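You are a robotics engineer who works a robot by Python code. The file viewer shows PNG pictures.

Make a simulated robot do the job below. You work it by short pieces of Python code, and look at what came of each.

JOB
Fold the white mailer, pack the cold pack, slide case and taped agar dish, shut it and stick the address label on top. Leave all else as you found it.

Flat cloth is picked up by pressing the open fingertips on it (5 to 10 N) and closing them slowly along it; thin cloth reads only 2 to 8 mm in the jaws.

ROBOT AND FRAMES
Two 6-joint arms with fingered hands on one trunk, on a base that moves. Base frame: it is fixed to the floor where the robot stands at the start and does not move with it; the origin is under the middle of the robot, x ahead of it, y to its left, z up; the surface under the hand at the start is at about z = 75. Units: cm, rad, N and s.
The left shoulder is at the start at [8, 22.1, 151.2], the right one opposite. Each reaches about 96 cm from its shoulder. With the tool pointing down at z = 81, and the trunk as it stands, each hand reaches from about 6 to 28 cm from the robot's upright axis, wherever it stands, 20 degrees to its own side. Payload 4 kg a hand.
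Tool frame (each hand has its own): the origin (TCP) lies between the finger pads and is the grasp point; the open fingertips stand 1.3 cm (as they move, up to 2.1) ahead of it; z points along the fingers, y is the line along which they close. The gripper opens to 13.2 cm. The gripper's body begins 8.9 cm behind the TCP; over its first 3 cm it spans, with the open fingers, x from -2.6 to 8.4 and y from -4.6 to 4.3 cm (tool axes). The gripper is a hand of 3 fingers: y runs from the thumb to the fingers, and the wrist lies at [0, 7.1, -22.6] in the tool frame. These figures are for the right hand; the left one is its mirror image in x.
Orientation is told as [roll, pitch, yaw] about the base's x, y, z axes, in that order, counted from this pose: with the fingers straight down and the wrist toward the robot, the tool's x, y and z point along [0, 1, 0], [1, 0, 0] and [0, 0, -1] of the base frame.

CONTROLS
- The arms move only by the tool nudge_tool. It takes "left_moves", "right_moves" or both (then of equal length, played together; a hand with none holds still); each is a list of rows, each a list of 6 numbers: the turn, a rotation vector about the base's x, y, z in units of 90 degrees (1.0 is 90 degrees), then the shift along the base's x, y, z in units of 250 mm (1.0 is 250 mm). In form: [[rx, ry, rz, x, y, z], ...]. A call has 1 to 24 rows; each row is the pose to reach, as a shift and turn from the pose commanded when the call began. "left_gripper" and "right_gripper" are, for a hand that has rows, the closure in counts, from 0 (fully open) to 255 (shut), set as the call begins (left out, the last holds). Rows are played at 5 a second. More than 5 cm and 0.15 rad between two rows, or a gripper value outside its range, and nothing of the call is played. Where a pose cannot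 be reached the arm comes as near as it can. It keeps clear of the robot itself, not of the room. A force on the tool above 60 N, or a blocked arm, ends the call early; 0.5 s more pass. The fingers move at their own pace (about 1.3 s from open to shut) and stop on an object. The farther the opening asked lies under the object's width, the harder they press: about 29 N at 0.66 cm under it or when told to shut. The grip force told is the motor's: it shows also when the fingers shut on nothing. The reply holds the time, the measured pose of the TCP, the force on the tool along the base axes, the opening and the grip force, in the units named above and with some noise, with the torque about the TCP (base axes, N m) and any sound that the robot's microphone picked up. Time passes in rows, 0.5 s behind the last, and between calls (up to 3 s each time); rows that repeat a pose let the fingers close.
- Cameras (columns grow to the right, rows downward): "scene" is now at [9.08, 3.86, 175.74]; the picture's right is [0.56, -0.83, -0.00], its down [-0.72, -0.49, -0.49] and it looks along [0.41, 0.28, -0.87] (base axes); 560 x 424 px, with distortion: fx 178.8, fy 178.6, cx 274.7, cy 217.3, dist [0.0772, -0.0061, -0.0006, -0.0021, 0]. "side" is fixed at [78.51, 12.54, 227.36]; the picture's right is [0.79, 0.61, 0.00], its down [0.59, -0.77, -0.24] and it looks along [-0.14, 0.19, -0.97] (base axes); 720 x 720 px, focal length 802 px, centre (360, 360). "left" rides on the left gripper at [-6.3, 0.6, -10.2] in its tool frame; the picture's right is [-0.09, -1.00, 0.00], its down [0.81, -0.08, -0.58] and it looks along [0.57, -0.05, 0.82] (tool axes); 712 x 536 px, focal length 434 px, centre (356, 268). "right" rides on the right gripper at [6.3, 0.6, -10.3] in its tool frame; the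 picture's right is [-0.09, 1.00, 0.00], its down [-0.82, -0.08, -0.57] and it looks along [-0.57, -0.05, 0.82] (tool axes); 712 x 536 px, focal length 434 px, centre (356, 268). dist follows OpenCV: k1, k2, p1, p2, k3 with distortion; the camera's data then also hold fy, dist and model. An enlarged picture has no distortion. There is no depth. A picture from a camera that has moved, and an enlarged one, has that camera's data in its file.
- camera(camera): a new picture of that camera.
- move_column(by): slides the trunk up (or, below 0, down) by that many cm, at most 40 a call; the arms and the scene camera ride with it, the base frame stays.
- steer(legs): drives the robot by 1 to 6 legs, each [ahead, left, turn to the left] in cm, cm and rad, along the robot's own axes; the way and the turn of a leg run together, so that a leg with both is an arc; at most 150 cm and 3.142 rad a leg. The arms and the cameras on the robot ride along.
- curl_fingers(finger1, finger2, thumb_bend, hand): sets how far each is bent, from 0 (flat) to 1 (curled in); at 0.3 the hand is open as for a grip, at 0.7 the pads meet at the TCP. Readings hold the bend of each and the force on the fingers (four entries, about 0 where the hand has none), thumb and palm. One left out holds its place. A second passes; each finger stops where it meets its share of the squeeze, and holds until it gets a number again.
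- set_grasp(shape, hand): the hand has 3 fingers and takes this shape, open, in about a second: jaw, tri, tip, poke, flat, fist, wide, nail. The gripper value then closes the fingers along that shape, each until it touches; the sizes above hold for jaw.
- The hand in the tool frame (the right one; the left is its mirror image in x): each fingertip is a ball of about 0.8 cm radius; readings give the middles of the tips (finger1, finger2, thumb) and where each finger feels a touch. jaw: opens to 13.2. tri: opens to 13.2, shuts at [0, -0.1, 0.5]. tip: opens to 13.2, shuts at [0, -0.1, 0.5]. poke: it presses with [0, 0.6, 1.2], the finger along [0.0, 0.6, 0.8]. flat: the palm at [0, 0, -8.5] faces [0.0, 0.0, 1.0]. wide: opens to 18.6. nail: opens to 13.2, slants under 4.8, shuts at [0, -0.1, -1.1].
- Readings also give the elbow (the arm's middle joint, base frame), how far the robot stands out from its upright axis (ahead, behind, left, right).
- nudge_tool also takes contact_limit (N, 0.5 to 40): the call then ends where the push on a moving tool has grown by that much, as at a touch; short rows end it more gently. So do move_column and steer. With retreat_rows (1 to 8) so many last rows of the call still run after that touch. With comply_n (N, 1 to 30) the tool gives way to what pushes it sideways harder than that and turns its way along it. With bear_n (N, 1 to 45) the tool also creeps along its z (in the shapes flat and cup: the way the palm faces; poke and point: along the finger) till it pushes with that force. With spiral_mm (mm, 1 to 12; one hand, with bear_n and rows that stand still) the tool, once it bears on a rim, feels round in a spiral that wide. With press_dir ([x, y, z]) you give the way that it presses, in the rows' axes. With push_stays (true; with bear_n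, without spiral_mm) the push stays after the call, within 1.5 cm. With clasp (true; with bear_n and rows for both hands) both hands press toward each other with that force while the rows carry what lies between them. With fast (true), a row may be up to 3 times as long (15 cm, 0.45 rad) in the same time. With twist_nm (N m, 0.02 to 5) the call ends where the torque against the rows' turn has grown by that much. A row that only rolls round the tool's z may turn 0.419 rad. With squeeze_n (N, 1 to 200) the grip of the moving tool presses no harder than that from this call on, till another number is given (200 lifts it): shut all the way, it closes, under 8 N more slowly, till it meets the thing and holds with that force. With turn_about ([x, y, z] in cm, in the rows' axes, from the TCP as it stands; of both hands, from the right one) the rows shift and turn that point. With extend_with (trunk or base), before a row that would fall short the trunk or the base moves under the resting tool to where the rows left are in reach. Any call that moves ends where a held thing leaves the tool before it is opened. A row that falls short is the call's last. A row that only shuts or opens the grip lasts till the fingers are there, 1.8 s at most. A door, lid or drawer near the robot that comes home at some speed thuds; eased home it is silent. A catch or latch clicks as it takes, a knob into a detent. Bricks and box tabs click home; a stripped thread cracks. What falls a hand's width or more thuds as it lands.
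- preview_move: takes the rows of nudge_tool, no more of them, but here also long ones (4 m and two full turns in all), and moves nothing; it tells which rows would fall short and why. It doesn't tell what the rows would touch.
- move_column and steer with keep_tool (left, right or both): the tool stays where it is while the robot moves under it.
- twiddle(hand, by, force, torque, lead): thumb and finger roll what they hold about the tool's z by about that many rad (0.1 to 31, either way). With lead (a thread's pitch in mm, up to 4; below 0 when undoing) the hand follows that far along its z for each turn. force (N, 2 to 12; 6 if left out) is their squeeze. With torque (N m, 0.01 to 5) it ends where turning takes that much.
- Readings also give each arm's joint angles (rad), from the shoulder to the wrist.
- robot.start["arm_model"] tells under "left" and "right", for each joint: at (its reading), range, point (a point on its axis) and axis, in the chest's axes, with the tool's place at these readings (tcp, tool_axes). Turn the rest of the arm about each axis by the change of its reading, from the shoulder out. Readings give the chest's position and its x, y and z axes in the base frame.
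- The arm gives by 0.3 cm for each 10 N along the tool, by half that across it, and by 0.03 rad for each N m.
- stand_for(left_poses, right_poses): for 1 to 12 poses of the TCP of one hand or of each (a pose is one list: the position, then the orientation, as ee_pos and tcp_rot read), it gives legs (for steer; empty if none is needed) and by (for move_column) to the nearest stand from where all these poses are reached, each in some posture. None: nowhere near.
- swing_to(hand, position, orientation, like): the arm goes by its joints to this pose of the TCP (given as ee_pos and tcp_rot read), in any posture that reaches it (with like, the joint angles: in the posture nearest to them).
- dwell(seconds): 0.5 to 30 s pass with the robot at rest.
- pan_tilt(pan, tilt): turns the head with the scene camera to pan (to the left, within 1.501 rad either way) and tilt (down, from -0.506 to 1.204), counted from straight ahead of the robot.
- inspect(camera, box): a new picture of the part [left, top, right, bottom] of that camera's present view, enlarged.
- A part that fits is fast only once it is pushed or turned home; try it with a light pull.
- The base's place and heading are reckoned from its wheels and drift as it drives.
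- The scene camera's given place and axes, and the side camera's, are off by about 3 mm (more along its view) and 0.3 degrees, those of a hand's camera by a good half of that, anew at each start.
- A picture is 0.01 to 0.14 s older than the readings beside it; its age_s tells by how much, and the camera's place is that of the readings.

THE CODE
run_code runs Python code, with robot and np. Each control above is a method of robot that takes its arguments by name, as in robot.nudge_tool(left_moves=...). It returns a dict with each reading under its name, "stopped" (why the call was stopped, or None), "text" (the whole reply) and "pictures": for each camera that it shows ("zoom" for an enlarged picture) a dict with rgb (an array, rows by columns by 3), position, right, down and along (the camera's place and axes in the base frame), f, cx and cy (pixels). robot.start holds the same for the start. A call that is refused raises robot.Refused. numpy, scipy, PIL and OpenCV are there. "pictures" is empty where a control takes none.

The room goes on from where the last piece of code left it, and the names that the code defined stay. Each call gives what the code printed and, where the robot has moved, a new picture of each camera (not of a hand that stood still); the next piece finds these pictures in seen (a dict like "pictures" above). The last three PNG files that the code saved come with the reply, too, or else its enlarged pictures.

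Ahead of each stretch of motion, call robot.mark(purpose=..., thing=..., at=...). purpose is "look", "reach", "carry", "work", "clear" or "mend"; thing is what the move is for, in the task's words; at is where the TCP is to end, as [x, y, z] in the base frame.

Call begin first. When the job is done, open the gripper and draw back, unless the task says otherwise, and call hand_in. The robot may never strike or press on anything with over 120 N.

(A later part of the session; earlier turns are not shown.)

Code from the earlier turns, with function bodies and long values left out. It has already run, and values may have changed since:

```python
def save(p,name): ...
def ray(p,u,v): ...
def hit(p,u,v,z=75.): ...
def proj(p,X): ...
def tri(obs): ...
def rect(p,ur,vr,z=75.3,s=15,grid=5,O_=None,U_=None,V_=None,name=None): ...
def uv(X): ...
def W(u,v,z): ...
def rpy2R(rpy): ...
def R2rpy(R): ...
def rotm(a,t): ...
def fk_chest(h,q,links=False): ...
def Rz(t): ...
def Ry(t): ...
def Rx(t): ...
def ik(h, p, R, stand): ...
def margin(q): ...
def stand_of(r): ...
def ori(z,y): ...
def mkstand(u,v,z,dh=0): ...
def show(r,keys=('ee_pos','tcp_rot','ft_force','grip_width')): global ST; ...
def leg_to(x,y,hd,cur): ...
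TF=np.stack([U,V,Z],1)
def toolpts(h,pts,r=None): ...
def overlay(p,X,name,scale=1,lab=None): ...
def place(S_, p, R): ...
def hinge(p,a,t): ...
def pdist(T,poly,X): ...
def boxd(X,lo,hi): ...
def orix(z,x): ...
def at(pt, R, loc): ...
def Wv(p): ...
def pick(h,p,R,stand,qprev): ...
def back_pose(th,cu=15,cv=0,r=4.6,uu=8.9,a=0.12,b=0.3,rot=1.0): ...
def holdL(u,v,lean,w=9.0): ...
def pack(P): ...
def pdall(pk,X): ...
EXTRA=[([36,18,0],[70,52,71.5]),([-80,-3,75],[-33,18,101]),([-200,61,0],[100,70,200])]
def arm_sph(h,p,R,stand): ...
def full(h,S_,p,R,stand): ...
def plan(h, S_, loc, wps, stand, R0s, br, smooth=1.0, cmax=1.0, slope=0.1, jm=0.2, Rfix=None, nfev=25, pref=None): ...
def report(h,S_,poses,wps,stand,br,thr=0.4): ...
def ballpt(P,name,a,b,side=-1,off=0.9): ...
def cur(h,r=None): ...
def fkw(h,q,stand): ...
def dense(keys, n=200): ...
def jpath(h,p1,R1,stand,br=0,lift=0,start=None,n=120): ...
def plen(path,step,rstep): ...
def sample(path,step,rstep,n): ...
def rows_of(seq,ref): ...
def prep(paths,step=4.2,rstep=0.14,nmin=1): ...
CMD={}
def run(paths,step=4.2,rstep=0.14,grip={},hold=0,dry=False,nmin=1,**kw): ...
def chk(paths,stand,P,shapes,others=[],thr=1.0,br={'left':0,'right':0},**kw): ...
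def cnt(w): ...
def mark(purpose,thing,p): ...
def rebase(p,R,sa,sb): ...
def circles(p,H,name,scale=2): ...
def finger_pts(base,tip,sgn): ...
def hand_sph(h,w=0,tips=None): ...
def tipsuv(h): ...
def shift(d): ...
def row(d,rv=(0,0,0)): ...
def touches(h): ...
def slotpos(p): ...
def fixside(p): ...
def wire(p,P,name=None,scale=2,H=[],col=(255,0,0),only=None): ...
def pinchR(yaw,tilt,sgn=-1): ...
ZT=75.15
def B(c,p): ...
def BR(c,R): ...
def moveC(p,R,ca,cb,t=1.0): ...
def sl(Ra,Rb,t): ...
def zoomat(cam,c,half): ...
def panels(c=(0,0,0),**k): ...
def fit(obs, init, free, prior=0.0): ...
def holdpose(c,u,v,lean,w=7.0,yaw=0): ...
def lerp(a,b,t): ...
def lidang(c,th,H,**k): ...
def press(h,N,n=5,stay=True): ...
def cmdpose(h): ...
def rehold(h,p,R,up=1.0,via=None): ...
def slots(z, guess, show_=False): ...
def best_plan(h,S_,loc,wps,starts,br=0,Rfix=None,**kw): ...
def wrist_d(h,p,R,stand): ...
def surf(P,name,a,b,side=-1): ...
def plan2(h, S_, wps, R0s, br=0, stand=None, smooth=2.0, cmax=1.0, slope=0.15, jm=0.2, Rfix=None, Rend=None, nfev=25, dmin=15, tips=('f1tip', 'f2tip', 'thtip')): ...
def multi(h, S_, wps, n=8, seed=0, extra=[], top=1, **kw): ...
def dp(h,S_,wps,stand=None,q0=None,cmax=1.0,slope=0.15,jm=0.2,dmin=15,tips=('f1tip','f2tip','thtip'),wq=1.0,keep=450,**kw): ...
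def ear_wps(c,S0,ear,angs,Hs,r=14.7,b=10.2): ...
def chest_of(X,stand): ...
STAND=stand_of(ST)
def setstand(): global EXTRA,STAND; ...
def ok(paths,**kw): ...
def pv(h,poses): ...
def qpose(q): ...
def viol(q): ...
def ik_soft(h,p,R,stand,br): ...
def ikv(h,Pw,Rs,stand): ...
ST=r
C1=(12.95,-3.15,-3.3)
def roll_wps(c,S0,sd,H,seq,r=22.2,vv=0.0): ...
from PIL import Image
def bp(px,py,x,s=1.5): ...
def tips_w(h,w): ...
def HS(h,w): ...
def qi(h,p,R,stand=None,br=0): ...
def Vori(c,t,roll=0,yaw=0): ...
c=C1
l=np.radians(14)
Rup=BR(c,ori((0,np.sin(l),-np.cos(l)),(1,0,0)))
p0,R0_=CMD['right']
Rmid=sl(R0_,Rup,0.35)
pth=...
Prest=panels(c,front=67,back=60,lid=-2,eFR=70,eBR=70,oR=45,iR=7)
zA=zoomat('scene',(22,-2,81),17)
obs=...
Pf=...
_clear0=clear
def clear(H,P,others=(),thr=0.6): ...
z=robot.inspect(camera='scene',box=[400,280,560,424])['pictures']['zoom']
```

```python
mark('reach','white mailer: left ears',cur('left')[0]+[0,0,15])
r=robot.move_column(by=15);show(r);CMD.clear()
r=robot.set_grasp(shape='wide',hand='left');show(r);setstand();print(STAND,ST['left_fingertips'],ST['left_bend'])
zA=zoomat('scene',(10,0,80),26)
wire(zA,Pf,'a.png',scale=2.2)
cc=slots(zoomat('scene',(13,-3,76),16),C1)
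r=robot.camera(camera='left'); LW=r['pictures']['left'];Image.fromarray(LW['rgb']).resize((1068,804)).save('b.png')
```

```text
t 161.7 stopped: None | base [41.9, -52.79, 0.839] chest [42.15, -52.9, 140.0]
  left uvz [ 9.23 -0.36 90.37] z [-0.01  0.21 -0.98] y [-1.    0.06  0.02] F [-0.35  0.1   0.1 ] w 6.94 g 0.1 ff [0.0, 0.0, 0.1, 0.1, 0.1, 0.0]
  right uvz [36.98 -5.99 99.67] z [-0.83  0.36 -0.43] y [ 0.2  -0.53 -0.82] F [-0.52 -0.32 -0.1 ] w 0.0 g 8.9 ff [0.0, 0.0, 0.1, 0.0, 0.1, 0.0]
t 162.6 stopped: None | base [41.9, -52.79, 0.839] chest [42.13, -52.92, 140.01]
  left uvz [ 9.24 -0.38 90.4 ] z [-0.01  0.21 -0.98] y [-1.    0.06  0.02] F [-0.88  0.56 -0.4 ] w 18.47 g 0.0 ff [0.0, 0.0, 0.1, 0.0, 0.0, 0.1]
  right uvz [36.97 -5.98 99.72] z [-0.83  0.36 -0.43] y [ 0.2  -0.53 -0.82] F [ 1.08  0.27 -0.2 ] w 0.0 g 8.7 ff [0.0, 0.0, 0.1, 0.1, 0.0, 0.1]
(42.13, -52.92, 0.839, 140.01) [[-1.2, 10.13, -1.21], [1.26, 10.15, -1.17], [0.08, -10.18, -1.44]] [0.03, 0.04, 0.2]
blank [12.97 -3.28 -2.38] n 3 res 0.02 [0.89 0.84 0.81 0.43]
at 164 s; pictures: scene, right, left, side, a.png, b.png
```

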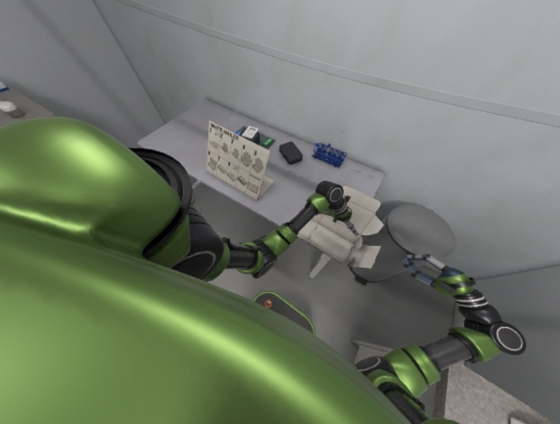

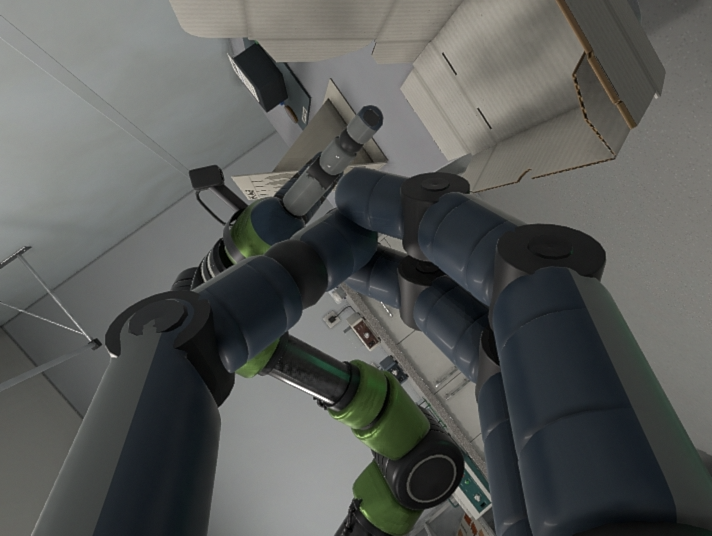

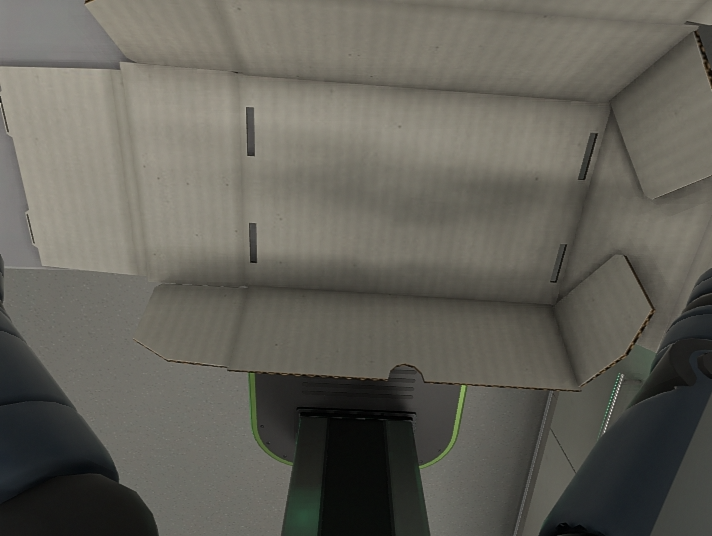

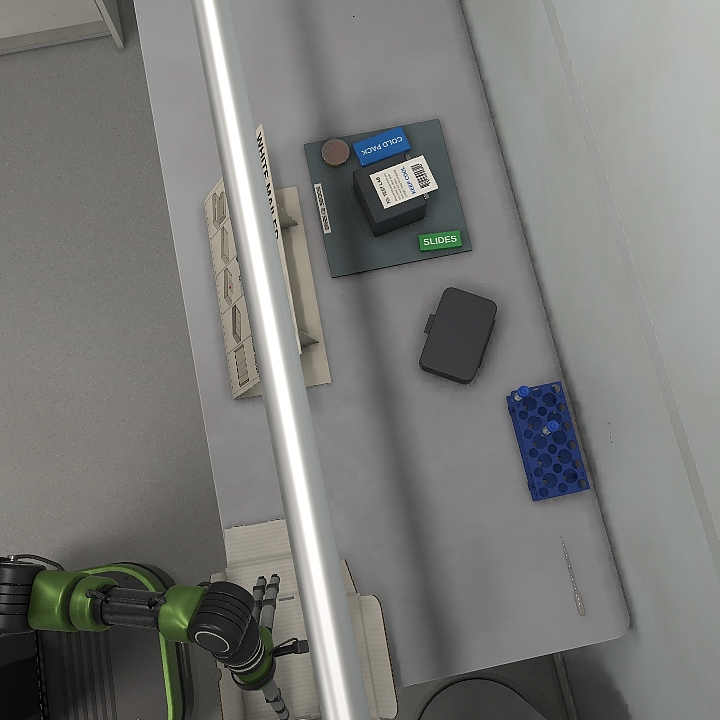

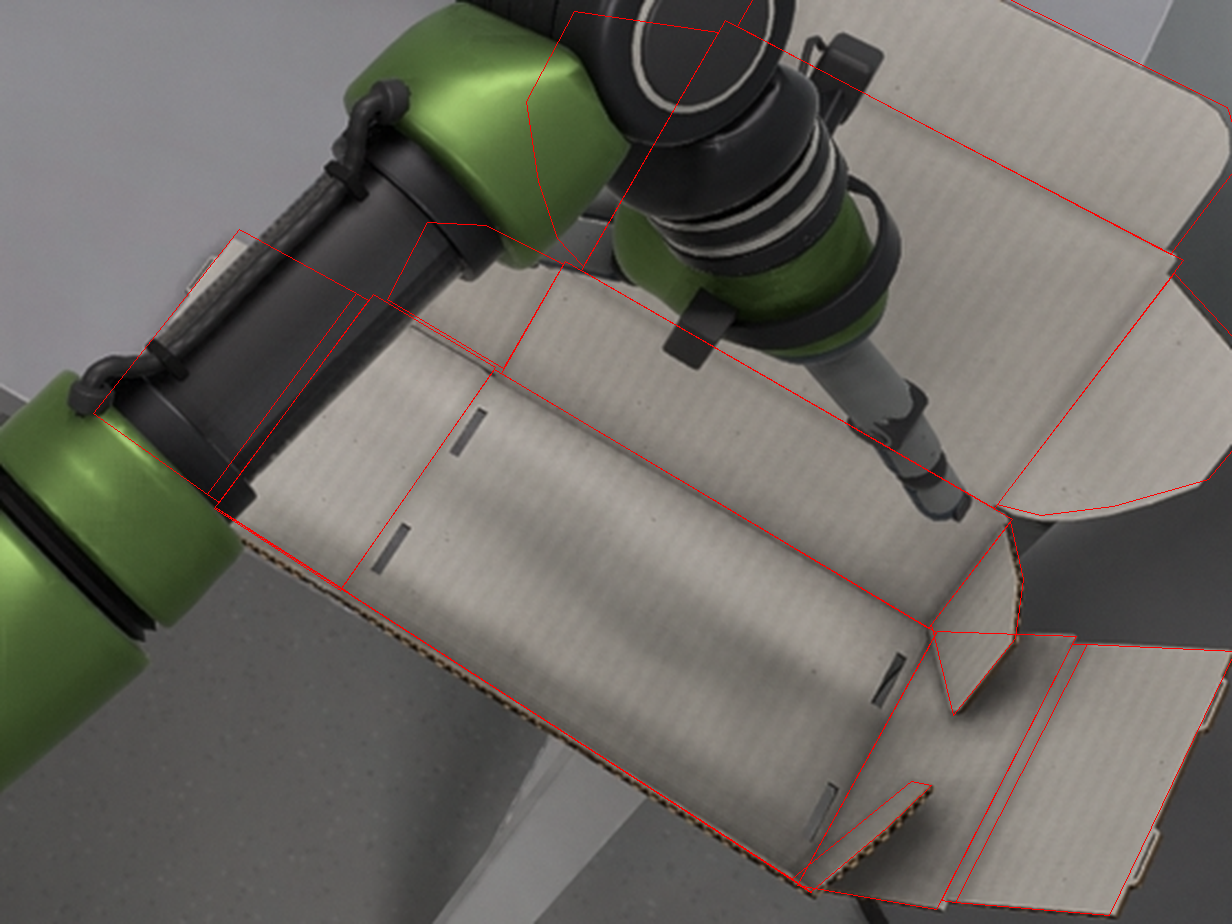

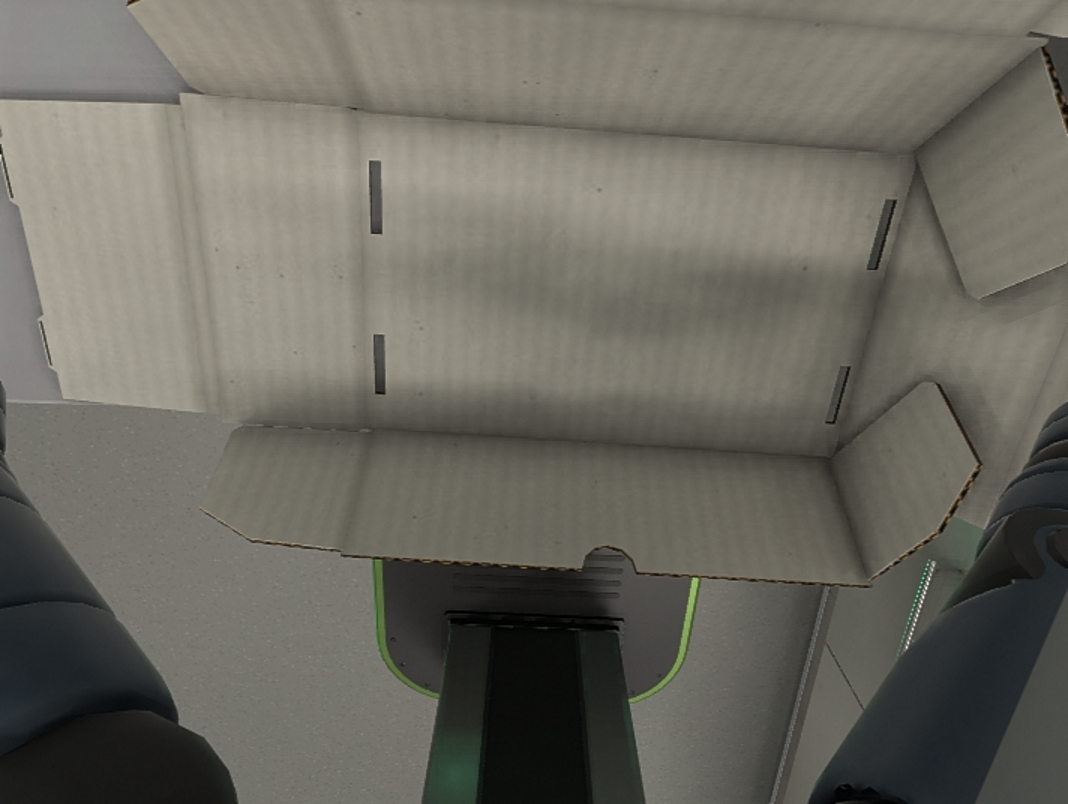

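```python
obsL=[(LW,1.5,'base',-10.15,3.48,375,197),(LW,1.5,'base',-10.15,-3.5,379,364),(LW,1.5,'base',10.15,3.48,882,234),(LW,1.5,'base',10.15,-3.5,838,395),
(LW,1.5,'front',-10.5,-13.1,341,555),(LW,1.5,'front',10.5,-13.1,868,585),(LW,1.5,'eFL',-16.7,-11.4,201,510),(LW,1.5,'eBL',-16.7,11.4,130,4),(LW,1.5,'back',10.5,13.1,1045,40),
(LW,1.5,'eFR',16.7,-11.4,980,463),(LW,1.5,'eFR',16.7,-6.95,930,380),(LW,1.5,'eBR',16.7,6.95,977,298),(LW,1.5,'iL',-24.4,-6.1,62,397),(LW,1.5,'oL',-17.4,6.8,180,93)]
k,Pf=fit(obsL,dict(cu=12.95,cv=-3.15,cr=-3.3,front=66,back=58,lid=0,eFR=73,eBR=72,oR=54,iR=3),['cu','cv','cr','front','back','eFR','eBR','eFL','eBL'])
wire(LW,Pf,'a.png',scale=1.8)
wire(zA,Pf,'b.png',scale=2.2)
```

```text
{'cu': 12.9, 'cv': -2.92, 'cr': -2.15, 'front': 65.29, 'back': 60.34, 'lid': 0.0, 'eFR': 75.19, 'eBR': 69.58, 'oR': 54.0, 'iR': 3.0, 'eFL': -1.88, 'eBL': -0.27} res [0.03 0.06 0.09 0.09 0.08 0.26 0.18 0.28 0.28 0.11 0.2  0.1  0.19 0.14]
at 164 s; pictures: a.png, b.png
```

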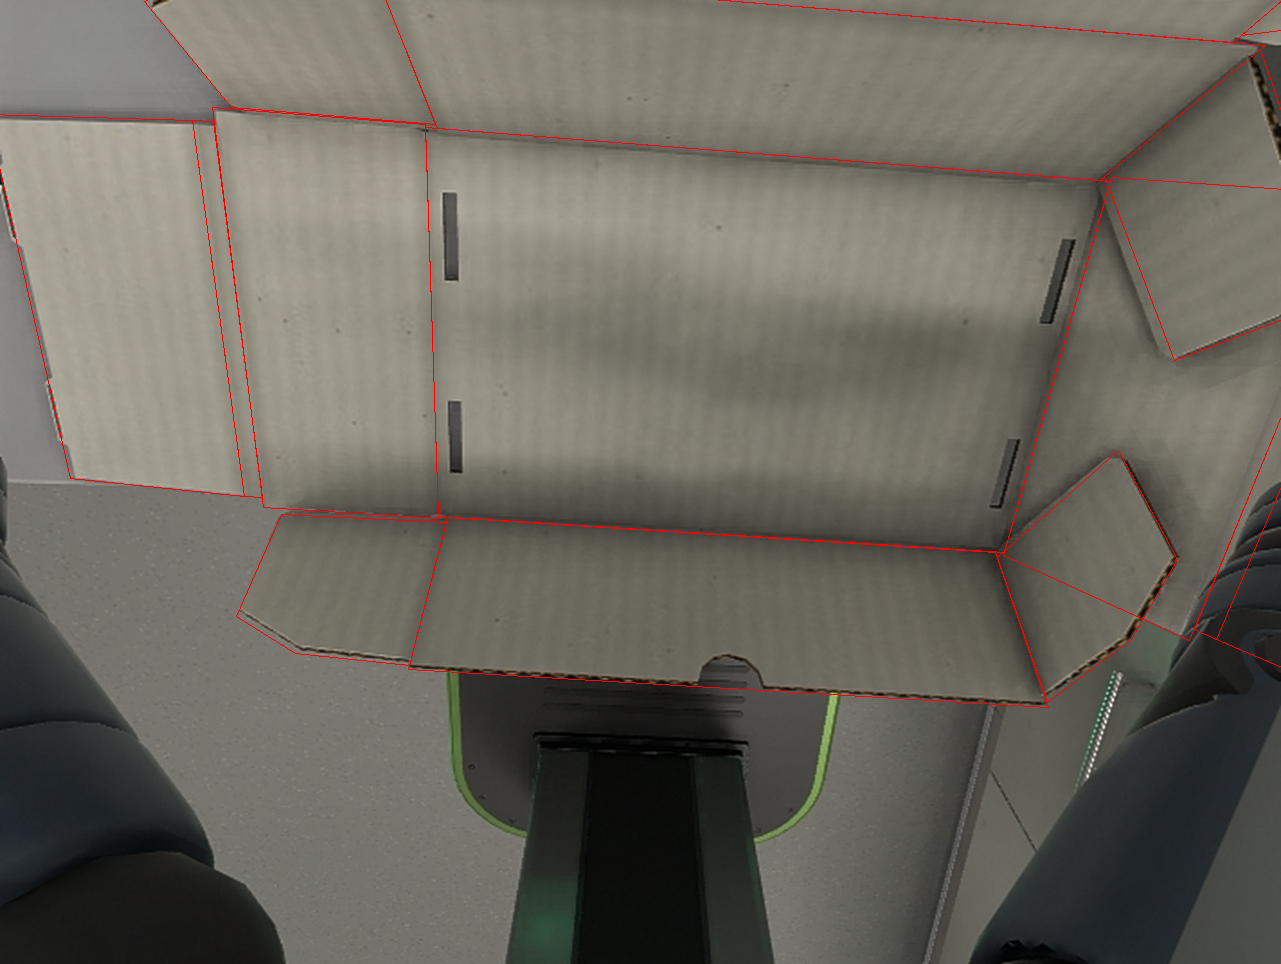

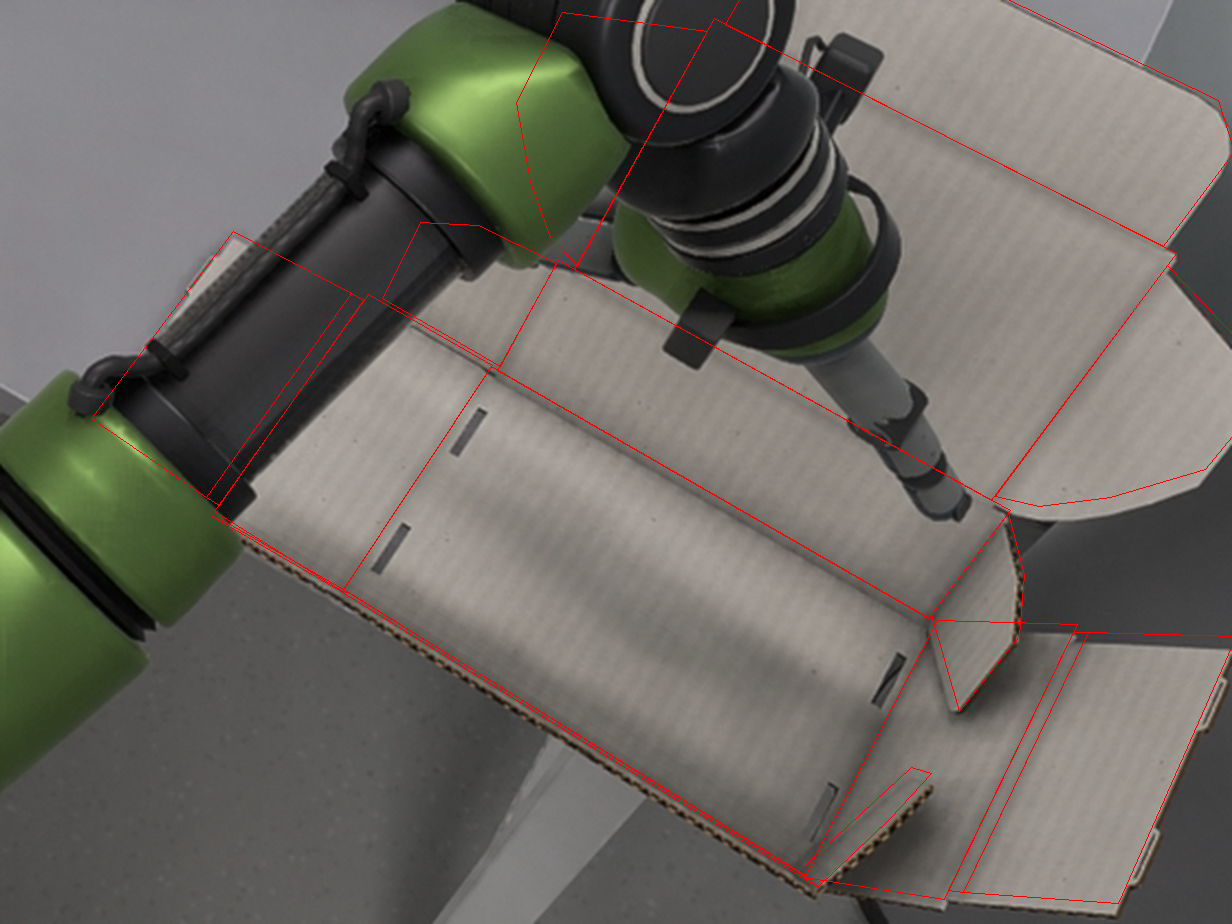

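```python
C2=(12.92,-3.0,-2.3);c=C2
S2=dict(front=66,back=60,lid=0,eFR=73,eBR=72,oR=54,iR=3)
P2=panels(c,**S2)
def holdposeR(c,u,v,lean,w=7.0,yaw=0):
    l=np.radians(lean);R=ori((0,np.sin(l),-np.cos(l)),(1,0,0));Rt=TF.T@R
    y=w/2+1.1;f=np.array([-1.65 if lean>8 else -1.2,y,1.42]);t=np.array([-0.55 if lean>8 else 0,-y-0.1,1.38]);d=Rt@(f-t)
    R=Rz(np.radians(c[2]+yaw))@TF@rotm((0,1,0),np.arctan2(d[2],d[0]))@Rt
    return at(B(c,(u,v,ZT+0.1)),R,(f+t)/2),R
pR,RR=holdposeR(c,2.8,1.8,14);print(pR,(TF.T@RR)[:,1],(TF.T@RR)[:,2],qi('right',pR,RR))
HR=full('right',HS('right',7),pR,RR,STAND);print(clear(HR,P2,[],1.5))
RV=Vori(c,31,3)
def vpose(c,u,v,z,w,R=None):
    R=RV if R is None else R
    return at(B(c,(u,v,75.25+z)),R,(0,0,tips_w('left',w)[0][2]))
def earang(H,c,S,ear,a0=0):
    nm,X,rad=H
    for a in np.arange(160,a0-1,-1):
        k=dict(S);k[ear]=a;T,pl=panels(c,**k)[ear];d=pdist(T,pl,X)-rad
        if d.min()<0: return a+1,nm[d.argmin()]
    return a0,None
for u,v,z,w in ((-18.5,0,3.6,18.6),(-16.5,0,3.6,18.6),(-15.3,0,4.2,18.6),(-14.2,0.2,4.1,13),(-13.5,0.2,4.2,8),(-12,0.2,4.2,8),(-10,0.2,4.2,8),(-8.5,0.2,4.2,8),(-7.7,0.2,4.2,8),(-7,0.2,4.2,8)):
    p=vpose(c,u,v,z,w);H=full('left',HS('left',w),p,RV,STAND)
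    Pn={n:x for n,x in P2.items() if n not in('eFL','eBL')}
    print(u,w,p,earang(H,c,S2,'eFL'),earang(H,c,S2,'eBL'),clear(H,Pn,[HR],1.0),qi('left',p,RV))
```

```text
[15.82 -0.59 76.88] [ 1.   -0.04  0.03] [ 0.04  0.24 -0.97] q [-0.29  0.21  1.31  0.62 -1.16  1.64] m 0.85 D 62 wd 46
{'f1tip-base': 0.7, 'f2-base': 1.0, 'f2tip-base': 0.1, 'th-base': 1.0, 'thtip-base': 0.2, 'f1tip-table': 0.9, 'f2-table': 1.2, 'f2tip-table': 0.4, 'th-table': 1.3, 'thtip-table': 0.4}
-18.5 18.6 [-4.47 -2.3  78.19] (0, None) (0, None) {} q [ 0.36  0.23  1.    1.32 -1.1   2.53] m 0.47 D 67 wd 43
-16.5 18.6 [-2.47 -2.38 78.19] (0, None) (np.int64(3), 'th') {} q [ 0.31  0.21  1.03  1.32 -1.06  2.55] m 0.45 D 66 wd 43
-15.3 18.6 [-1.27 -2.43 78.79] (np.int64(1), 'f2') (np.int64(8), 'th') {} q [ 0.28  0.19  1.08  1.31 -1.04  2.59] m 0.41 D 65 wd 42
-14.2 13 [-1.66 -2.21 79.59] (np.int64(39), 'f2tip') (np.int64(36), 'thtip') {} q [ 0.29  0.19  1.1   1.29 -1.05  2.62] m 0.39 D 65 wd 43
-13.5 8 [-0.96 -2.24 79.69] (np.int64(68), 'f2tip') (np.int64(63), 'thtip') {} q [ 0.28  0.18  1.12  1.29 -1.04  2.63] m 0.38 D 65 wd 42
-12 8 [ 0.54 -2.3  79.69] (np.int64(89), 'f2tip') (np.int64(83), 'thtip') {} q [ 0.24  0.16  1.13  1.29 -1.01  2.64] m 0.36 D 65 wd 42
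-10 8 [ 2.53 -2.38 79.69] (np.int64(118), 'f2tip') (np.int64(114), 'thtip') {} q [ 0.2   0.15  1.15  1.3  -0.97  2.66] m 0.34 D 64 wd 42
-8.5 8 [ 4.03 -2.44 79.69] (np.int64(135), 'f2tip') (np.int64(133), 'thtip') {} q [ 0.16  0.14  1.16  1.3  -0.94  2.68] m 0.33 D 64 wd 41
-7.7 8 [ 4.83 -2.47 79.69] (np.int64(141), 'f2tip') (np.int64(140), 'thtip') {} q [ 0.14  0.14  1.17  1.3  -0.92  2.68] m 0.32 D 64 wd 41
-7 8 [ 5.53 -2.5  79.69] (np.int64(146), 'f2tip') (np.int64(145), 'thtip') {} q [ 0.12  0.13  1.17  1.3  -0.9   2.69] m 0.31 D 64 wd 41
at 164 s; pictures: none, as the robot has not moved
```

```python
pL0,RL0=cur('left');pR0,RR0=cur('right')
pE=vpose(c,-18.3,0,3.6,18.6)
pathL=dense([(pL0,RL0),(np.array([1.0,-3.0,89.5]),sl(RL0,RV,0.35)),(np.array([-6.0,-3.0,84.0]),sl(RL0,RV,0.85)),(pE+[-1.2,0,1.2],RV),(pE,RV)])
pathR=dense([(pR0,RR0),(np.array([29.0,-4.5,95.5]),sl(RR0,RR,0.45)),(np.array([19.5,-2.2,88.0]),sl(RR0,RR,0.92)),(pR+[0.3,-0.1,4],RR),(pR+[0,0,0.6],RR)])
paths={'left':pathL,'right':pathR}
chk(paths,STAND,P2,{'left':HS('left',18.6),'right':HS('right',7)},thr=1.5)
print(ok(paths))
```

```text
n 15 margin {'left': 0.43, 'right': 0.47} maxdq {'left': 0.13, 'right': 0.12} {'l:f2-eFL': (1.3, 14), 'l:f2tip-eFL': (1.1, 14), 'l:th-eBL': (1.3, 14), 'l:thtip-eBL': (0.9, 14), 'l:cam-table': (1.0, 14), 'r:f1tip-base': (1.3, 14), 'r:f2tip-base': (0.7, 14), 'r:thtip-base': (0.8, 14), 'r:f2tip-table': (1.0, 14), 'r:thtip-table': (1.0, 14)}
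True
at 166 s; pictures: scene, side
```

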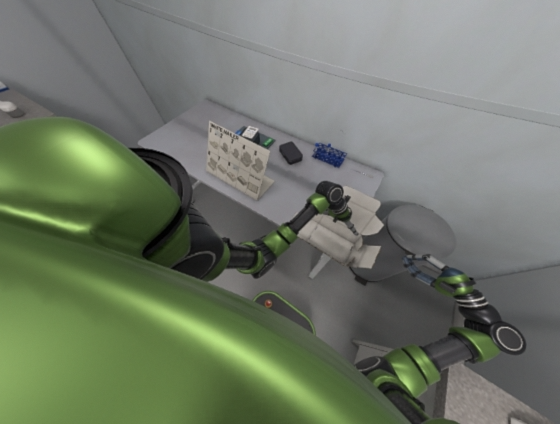

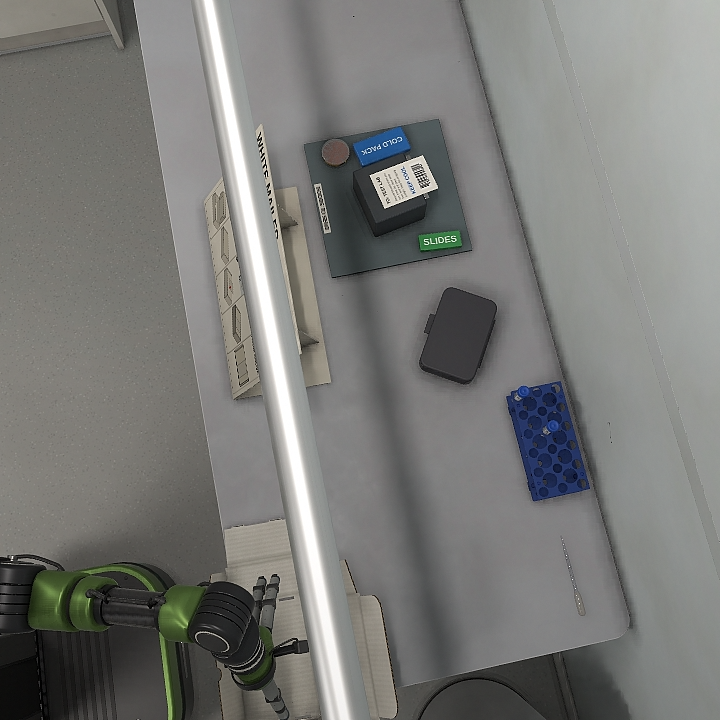

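```python
RV=Vori(c,33,3);pE=vpose(c,-18.3,0,3.6,18.6)
pathL=dense([(pL0,RL0),(np.array([1.0,-3.0,89.5]),sl(RL0,RV,0.35)),(np.array([-6.0,-3.0,84.0]),sl(RL0,RV,0.85)),(pE+[-1.2,0,1.2],RV),(pE,RV)])
paths={'left':pathL,'right':pathR}
mark('reach','white mailer: base and left ears',pR)
r=run(paths,grip={'right':cnt(7)},squeeze_n=200)
mark('work','white mailer: hold the base',pR)
r=press('right',22,n=4)
r=robot.camera(camera='left'); LW=r['pictures']['left'];wire(LW,P2,'a.png',scale=1.6)
zA=zoomat('scene',(2,-2,79),16);wire(zA,P2,'b.png',scale=2)
print(tipsuv('left'))
```

```text
t 170.4 stopped: None | base [41.9, -52.79, 0.839] chest [42.11, -52.81, 139.86]
  left uvz [-4.33 -2.49 78.2 ] z [ 0.84 -0.03 -0.54] y [-0.06 -1.   -0.05] F [-0.59 -1.3  -0.6 ] w 18.57 g 0.0 ff [0.1, 0.0, 0.1, 0.1, 0.0, 0.0]
  right uvz [15.62 -0.75 77.86] z [ 0.04  0.24 -0.97] y [ 1.   -0.04  0.03] F [ 0.58 -0.82 -0.9 ] w 7.0 g 0.0 ff [0.0, 0.0, 0.0, 0.0, 0.0, 0.0]
  >> left joints allow a turn about the tool's z of: [0.873, -0.175]
  >> right joints allow a turn about the tool's z of: [1.047, -5.061]
t 171.8 stopped: None | base [41.9, -52.8, 0.839] chest [41.76, -53.04, 139.96]
  left uvz [-4.29 -2.51 78.25] z [ 0.84 -0.03 -0.54] y [-0.06 -1.   -0.05] F [ 0.59  0.24 -0.2 ] w 18.57 g 0.1 ff [0.0, 0.0, 0.0, 0.0, 0.1, 0.2]
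  right uvz [15.65 -0.61 76.92] z [ 0.04  0.24 -0.97] y [ 1.   -0.04  0.03] F [ 1.33 -4.92 22.2 ] w 6.86 g 0.2 ff [0.0, 12.2, 0.1, 0.0, 10.1, 0.0]
  >> right joints allow a turn about the tool's z of: [1.047, -5.061]
   touch right [-1.65  4.54  1.3 ] rel [-0.39  0.2   0.83] 0.94 at [20.18 -2.08 75.39]
   touch right [-0.5  -4.63  1.34] rel [-0.46 -0.32  0.98] 1.13 at [11.06 -0.58 75.36]
[[ -6.66 -12.58  77.53]
 [ -5.21 -12.74  79.52]
 [ -4.78   7.72  79.47]]
at 172 s; pictures: scene, right, left, side, a.png, b.png
```

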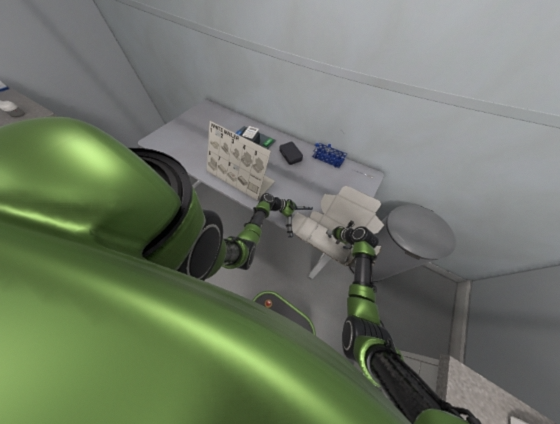

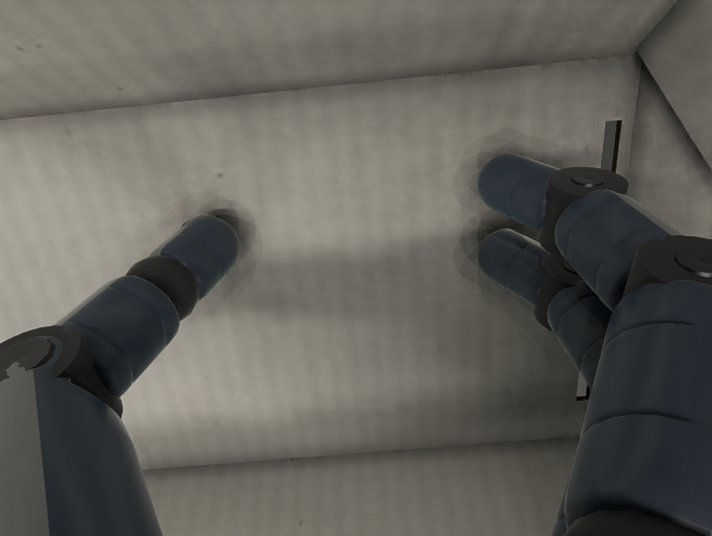

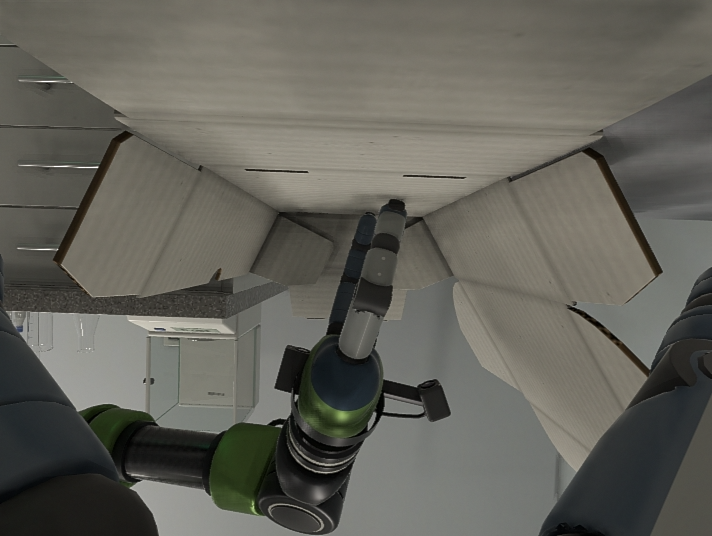

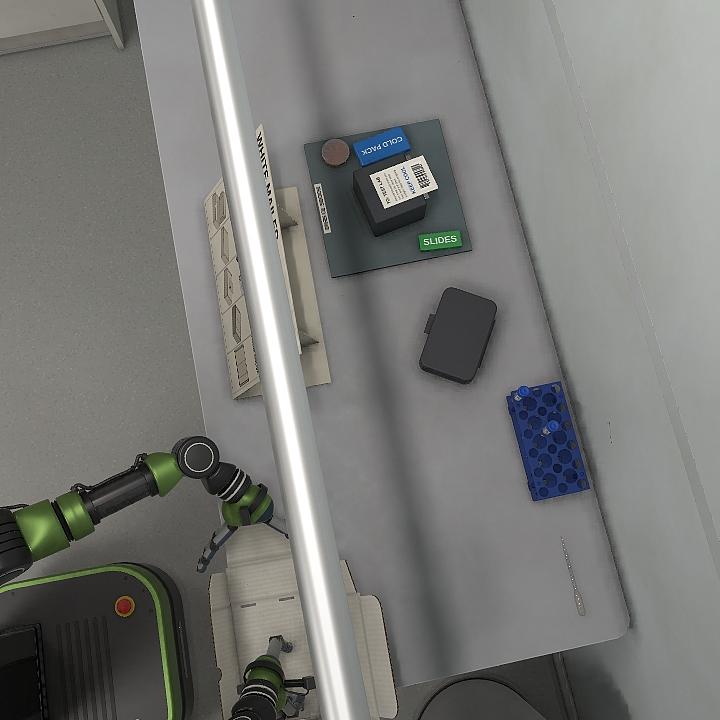

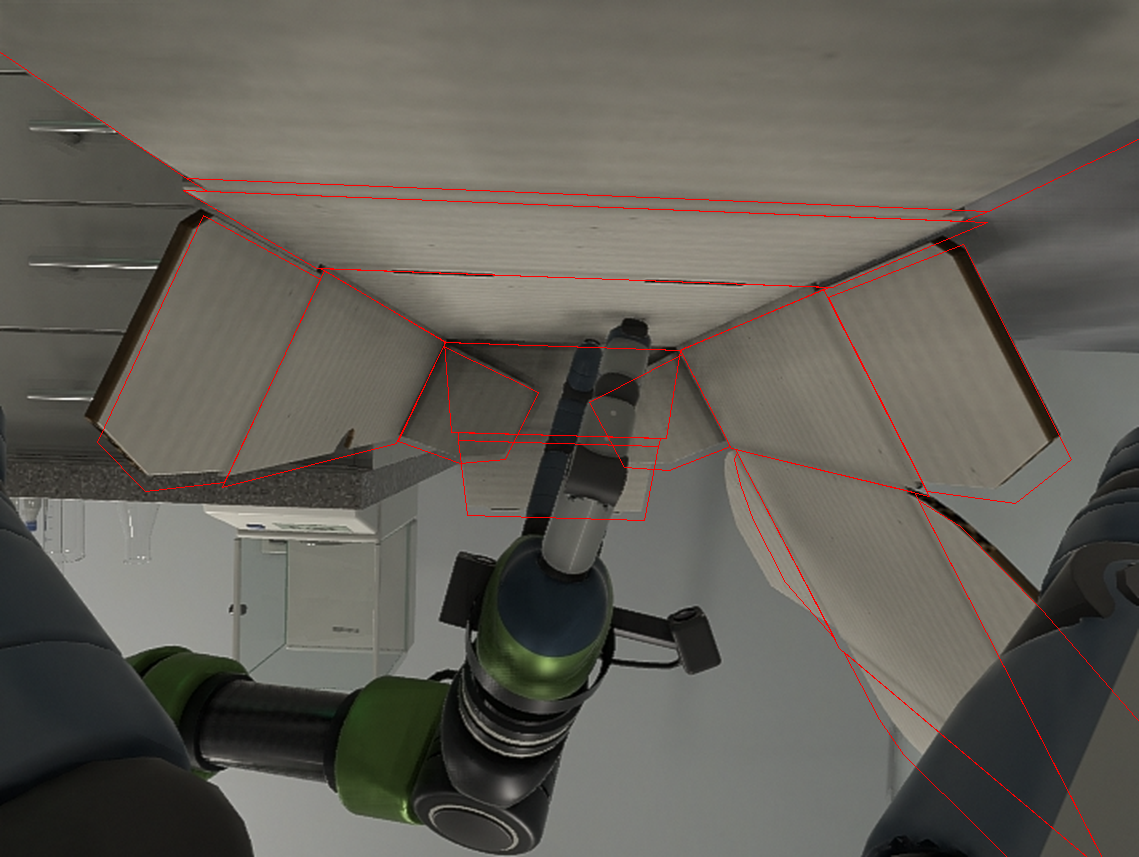

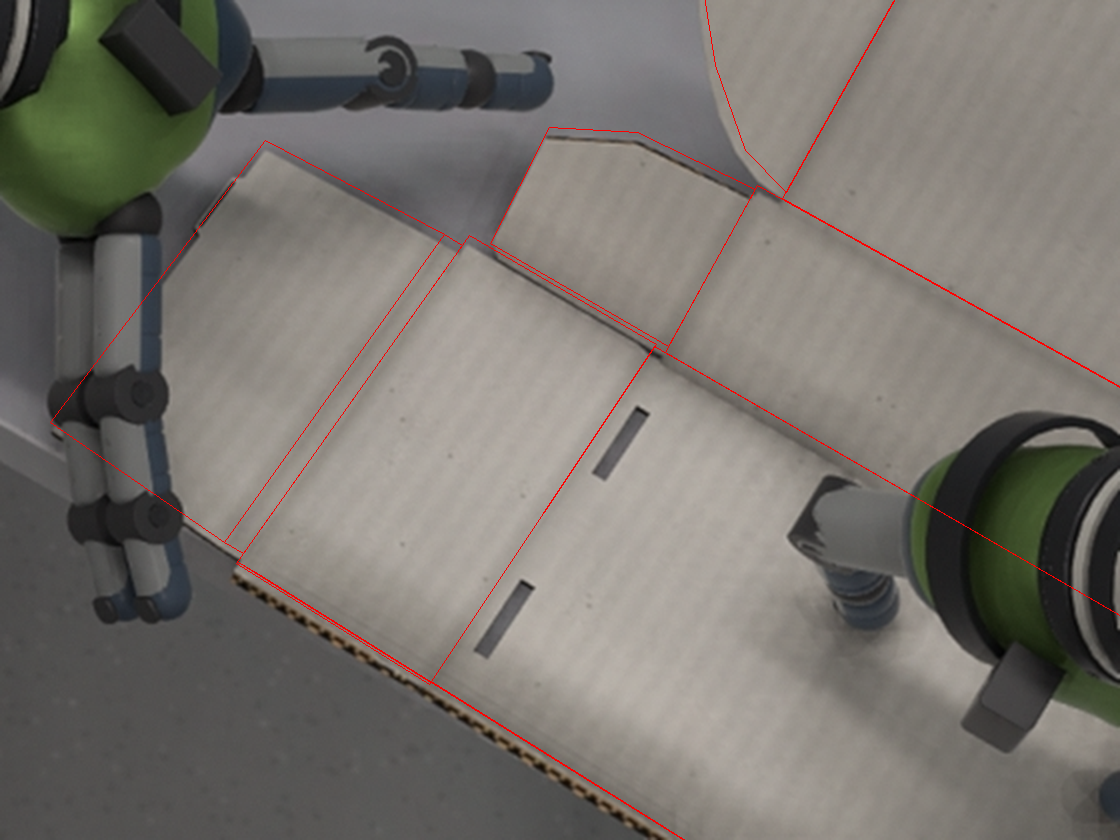

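```python
p1=vpose(c,-15.5,0.0,4.1,18.6);p2=vpose(c,-13.3,0.15,4.1,8);p3=vpose(c,-8.3,0.15,4.1,8)
print(p1,p2,p3)
mark('work','white mailer: left ears',p3)
r=run({'left':dense([CMD['left'],(p1,RV)])},step=2.0)
cw=lambda w:int(round(255*(1-w/18.6)))
r=run({'left':dense([CMD['left'],(p2,RV),(p3,RV)])},step=0.7,grip={'left':cw(8)},contact_limit=10)
print(ST['left_fingertips'],tipsuv('left'));touches('left')
zA=zoomat('scene',(4,-2,79),14);wire(zA,panels(c,**dict(S2,eFL=135,eBL=135)),'b.png',scale=2)
```

```text
[-1.5  -2.42 78.65] [-0.76 -2.3  79.61] [ 4.24 -2.5  79.61]
t 172.9 stopped: None | base [41.9, -52.79, 0.839] chest [41.78, -53.04, 139.95]
  left uvz [-1.61 -2.66 78.79] z [ 0.84 -0.03 -0.55] y [-0.06 -1.   -0.04] F [-0.67  0.48 -0.2 ] w 18.57 g 0.0 ff [0.0, 0.0, 0.0, 0.0, 0.6, 0.0]
  right uvz [15.63 -0.77 76.95] z [ 0.04  0.24 -0.97] y [ 1.   -0.04  0.03] F [ 3.64 -4.39 22.7 ] w 6.96 g 0.1 ff [0.0, 12.8, 0.1, 0.0, 9.9, 0.1]
  >> left joints allow a turn about the tool's z of: [1.047, -0.175]
t 176.0 stopped: stopped in row 10 (left hand): the force on the tool changed by as much as was asked; the commanded pose now lies on the row's line, as far along as the tool got | base [41.91, -52.8, 0.839] chest [41.77, -53.09, 139.96]
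  left uvz [ 2.87 -2.46 80.01] z [ 0.84 -0.01 -0.55] y [-0.05 -1.   -0.06] F [-3.08 -2.25  6.1 ] w 15.48 g 12.5 ff [4.4, 0.1, 0.0, 0.0, 11.4, 0.1]
  right uvz [15.64 -0.67 76.92] z [ 0.04  0.24 -0.97] y [ 1.   -0.05  0.03] F [ 3.45 -2.17 20.6 ] w 7.05 g 0.1 ff [0.0, 13.6, 0.0, 0.1, 7.0, 0.1]
  >> left joints allow a turn about the tool's z of: [1.396, -0.175]
  >> stopped in row 10 (left hand): the force on the tool changed by as much as was asked; the commanded pose now lies on the row's line, as far along as the tool got
[[-1.17, 7.55, 0.43], [1.24, 7.86, 0.15], [-0.02, -9.21, -0.81]] [[  2.21  -9.9   78.37]
 [  3.28 -10.39  80.51]
 [  2.65   6.74  80.96]]
   touch left [-1.03  6.83  0.54] rel [ 0.14 -0.72  0.11] 0.74 at [ 2.41 -9.19 78.47]
   touch left [ 0.07 -8.22 -1.88] rel [ 0.09  0.99 -1.07] 1.46 at [ 1.76  5.76 81.57]
at 176 s; pictures: scene, left, side, b.png
```

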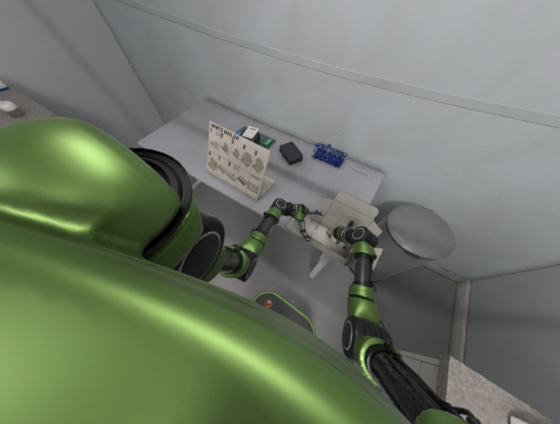

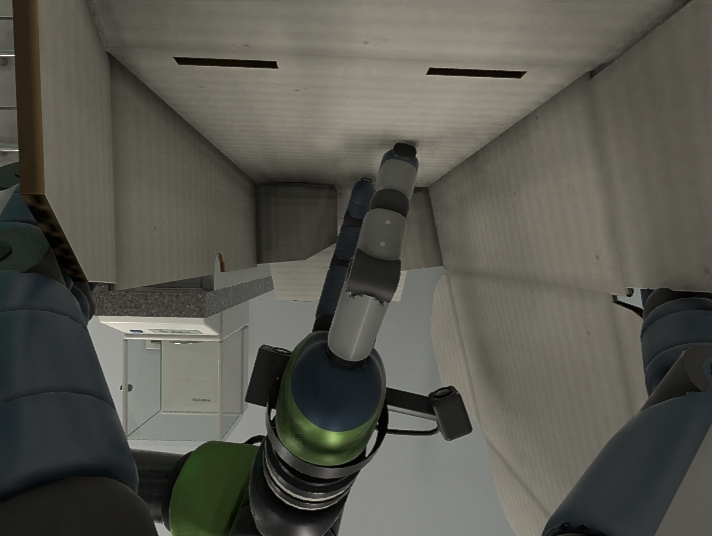

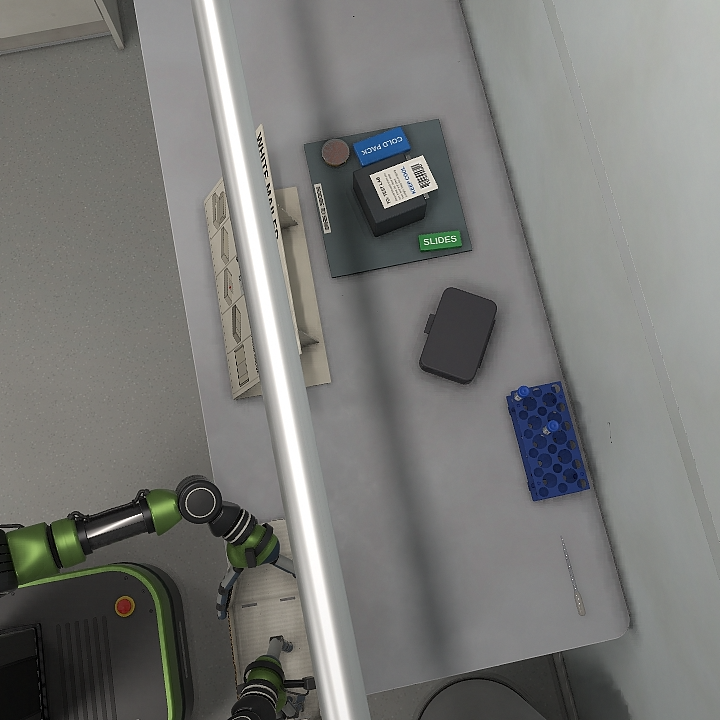

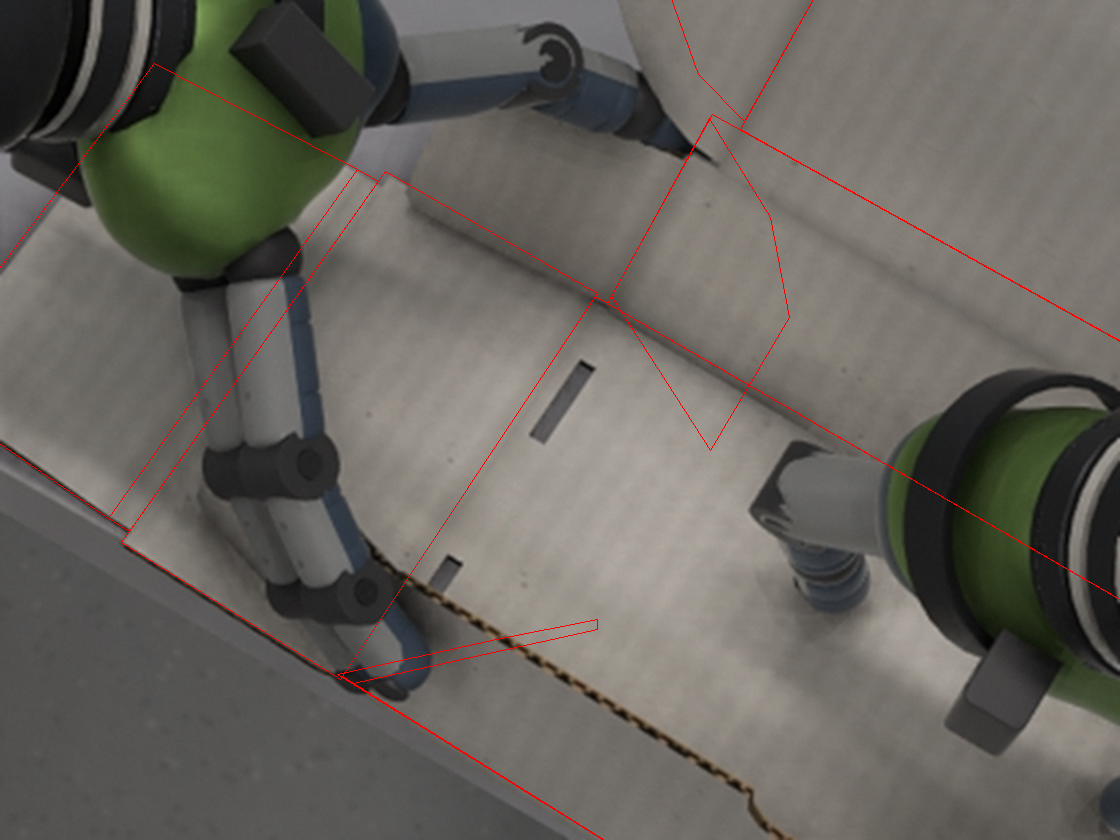

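```python
r=robot.camera(camera='left');LW=r['pictures']['left']
zA=zoomat('scene',(8,-2,80),20)
Pg=panels(c,**dict(S2,front=91,back=76,eFL=20,eBL=8,eFR=85,eBR=78))
wire(LW,Pg,'a.png',scale=1.8);wire(zA,Pg,'b.png',scale=2.2)
print('thumb mid joint',bp(700,368,-1.2,1))
z=robot.inspect(camera='left',box=[560,220,712,400])['pictures']['zoom'];Image.fromarray(z['rgb']).save('c.png')
print(r['text'][:1200])
```

```text
thumb mid joint [-1.2  -5.81 -5.09]
taken
at 177 s; pictures: a.png, b.png, c.png
```

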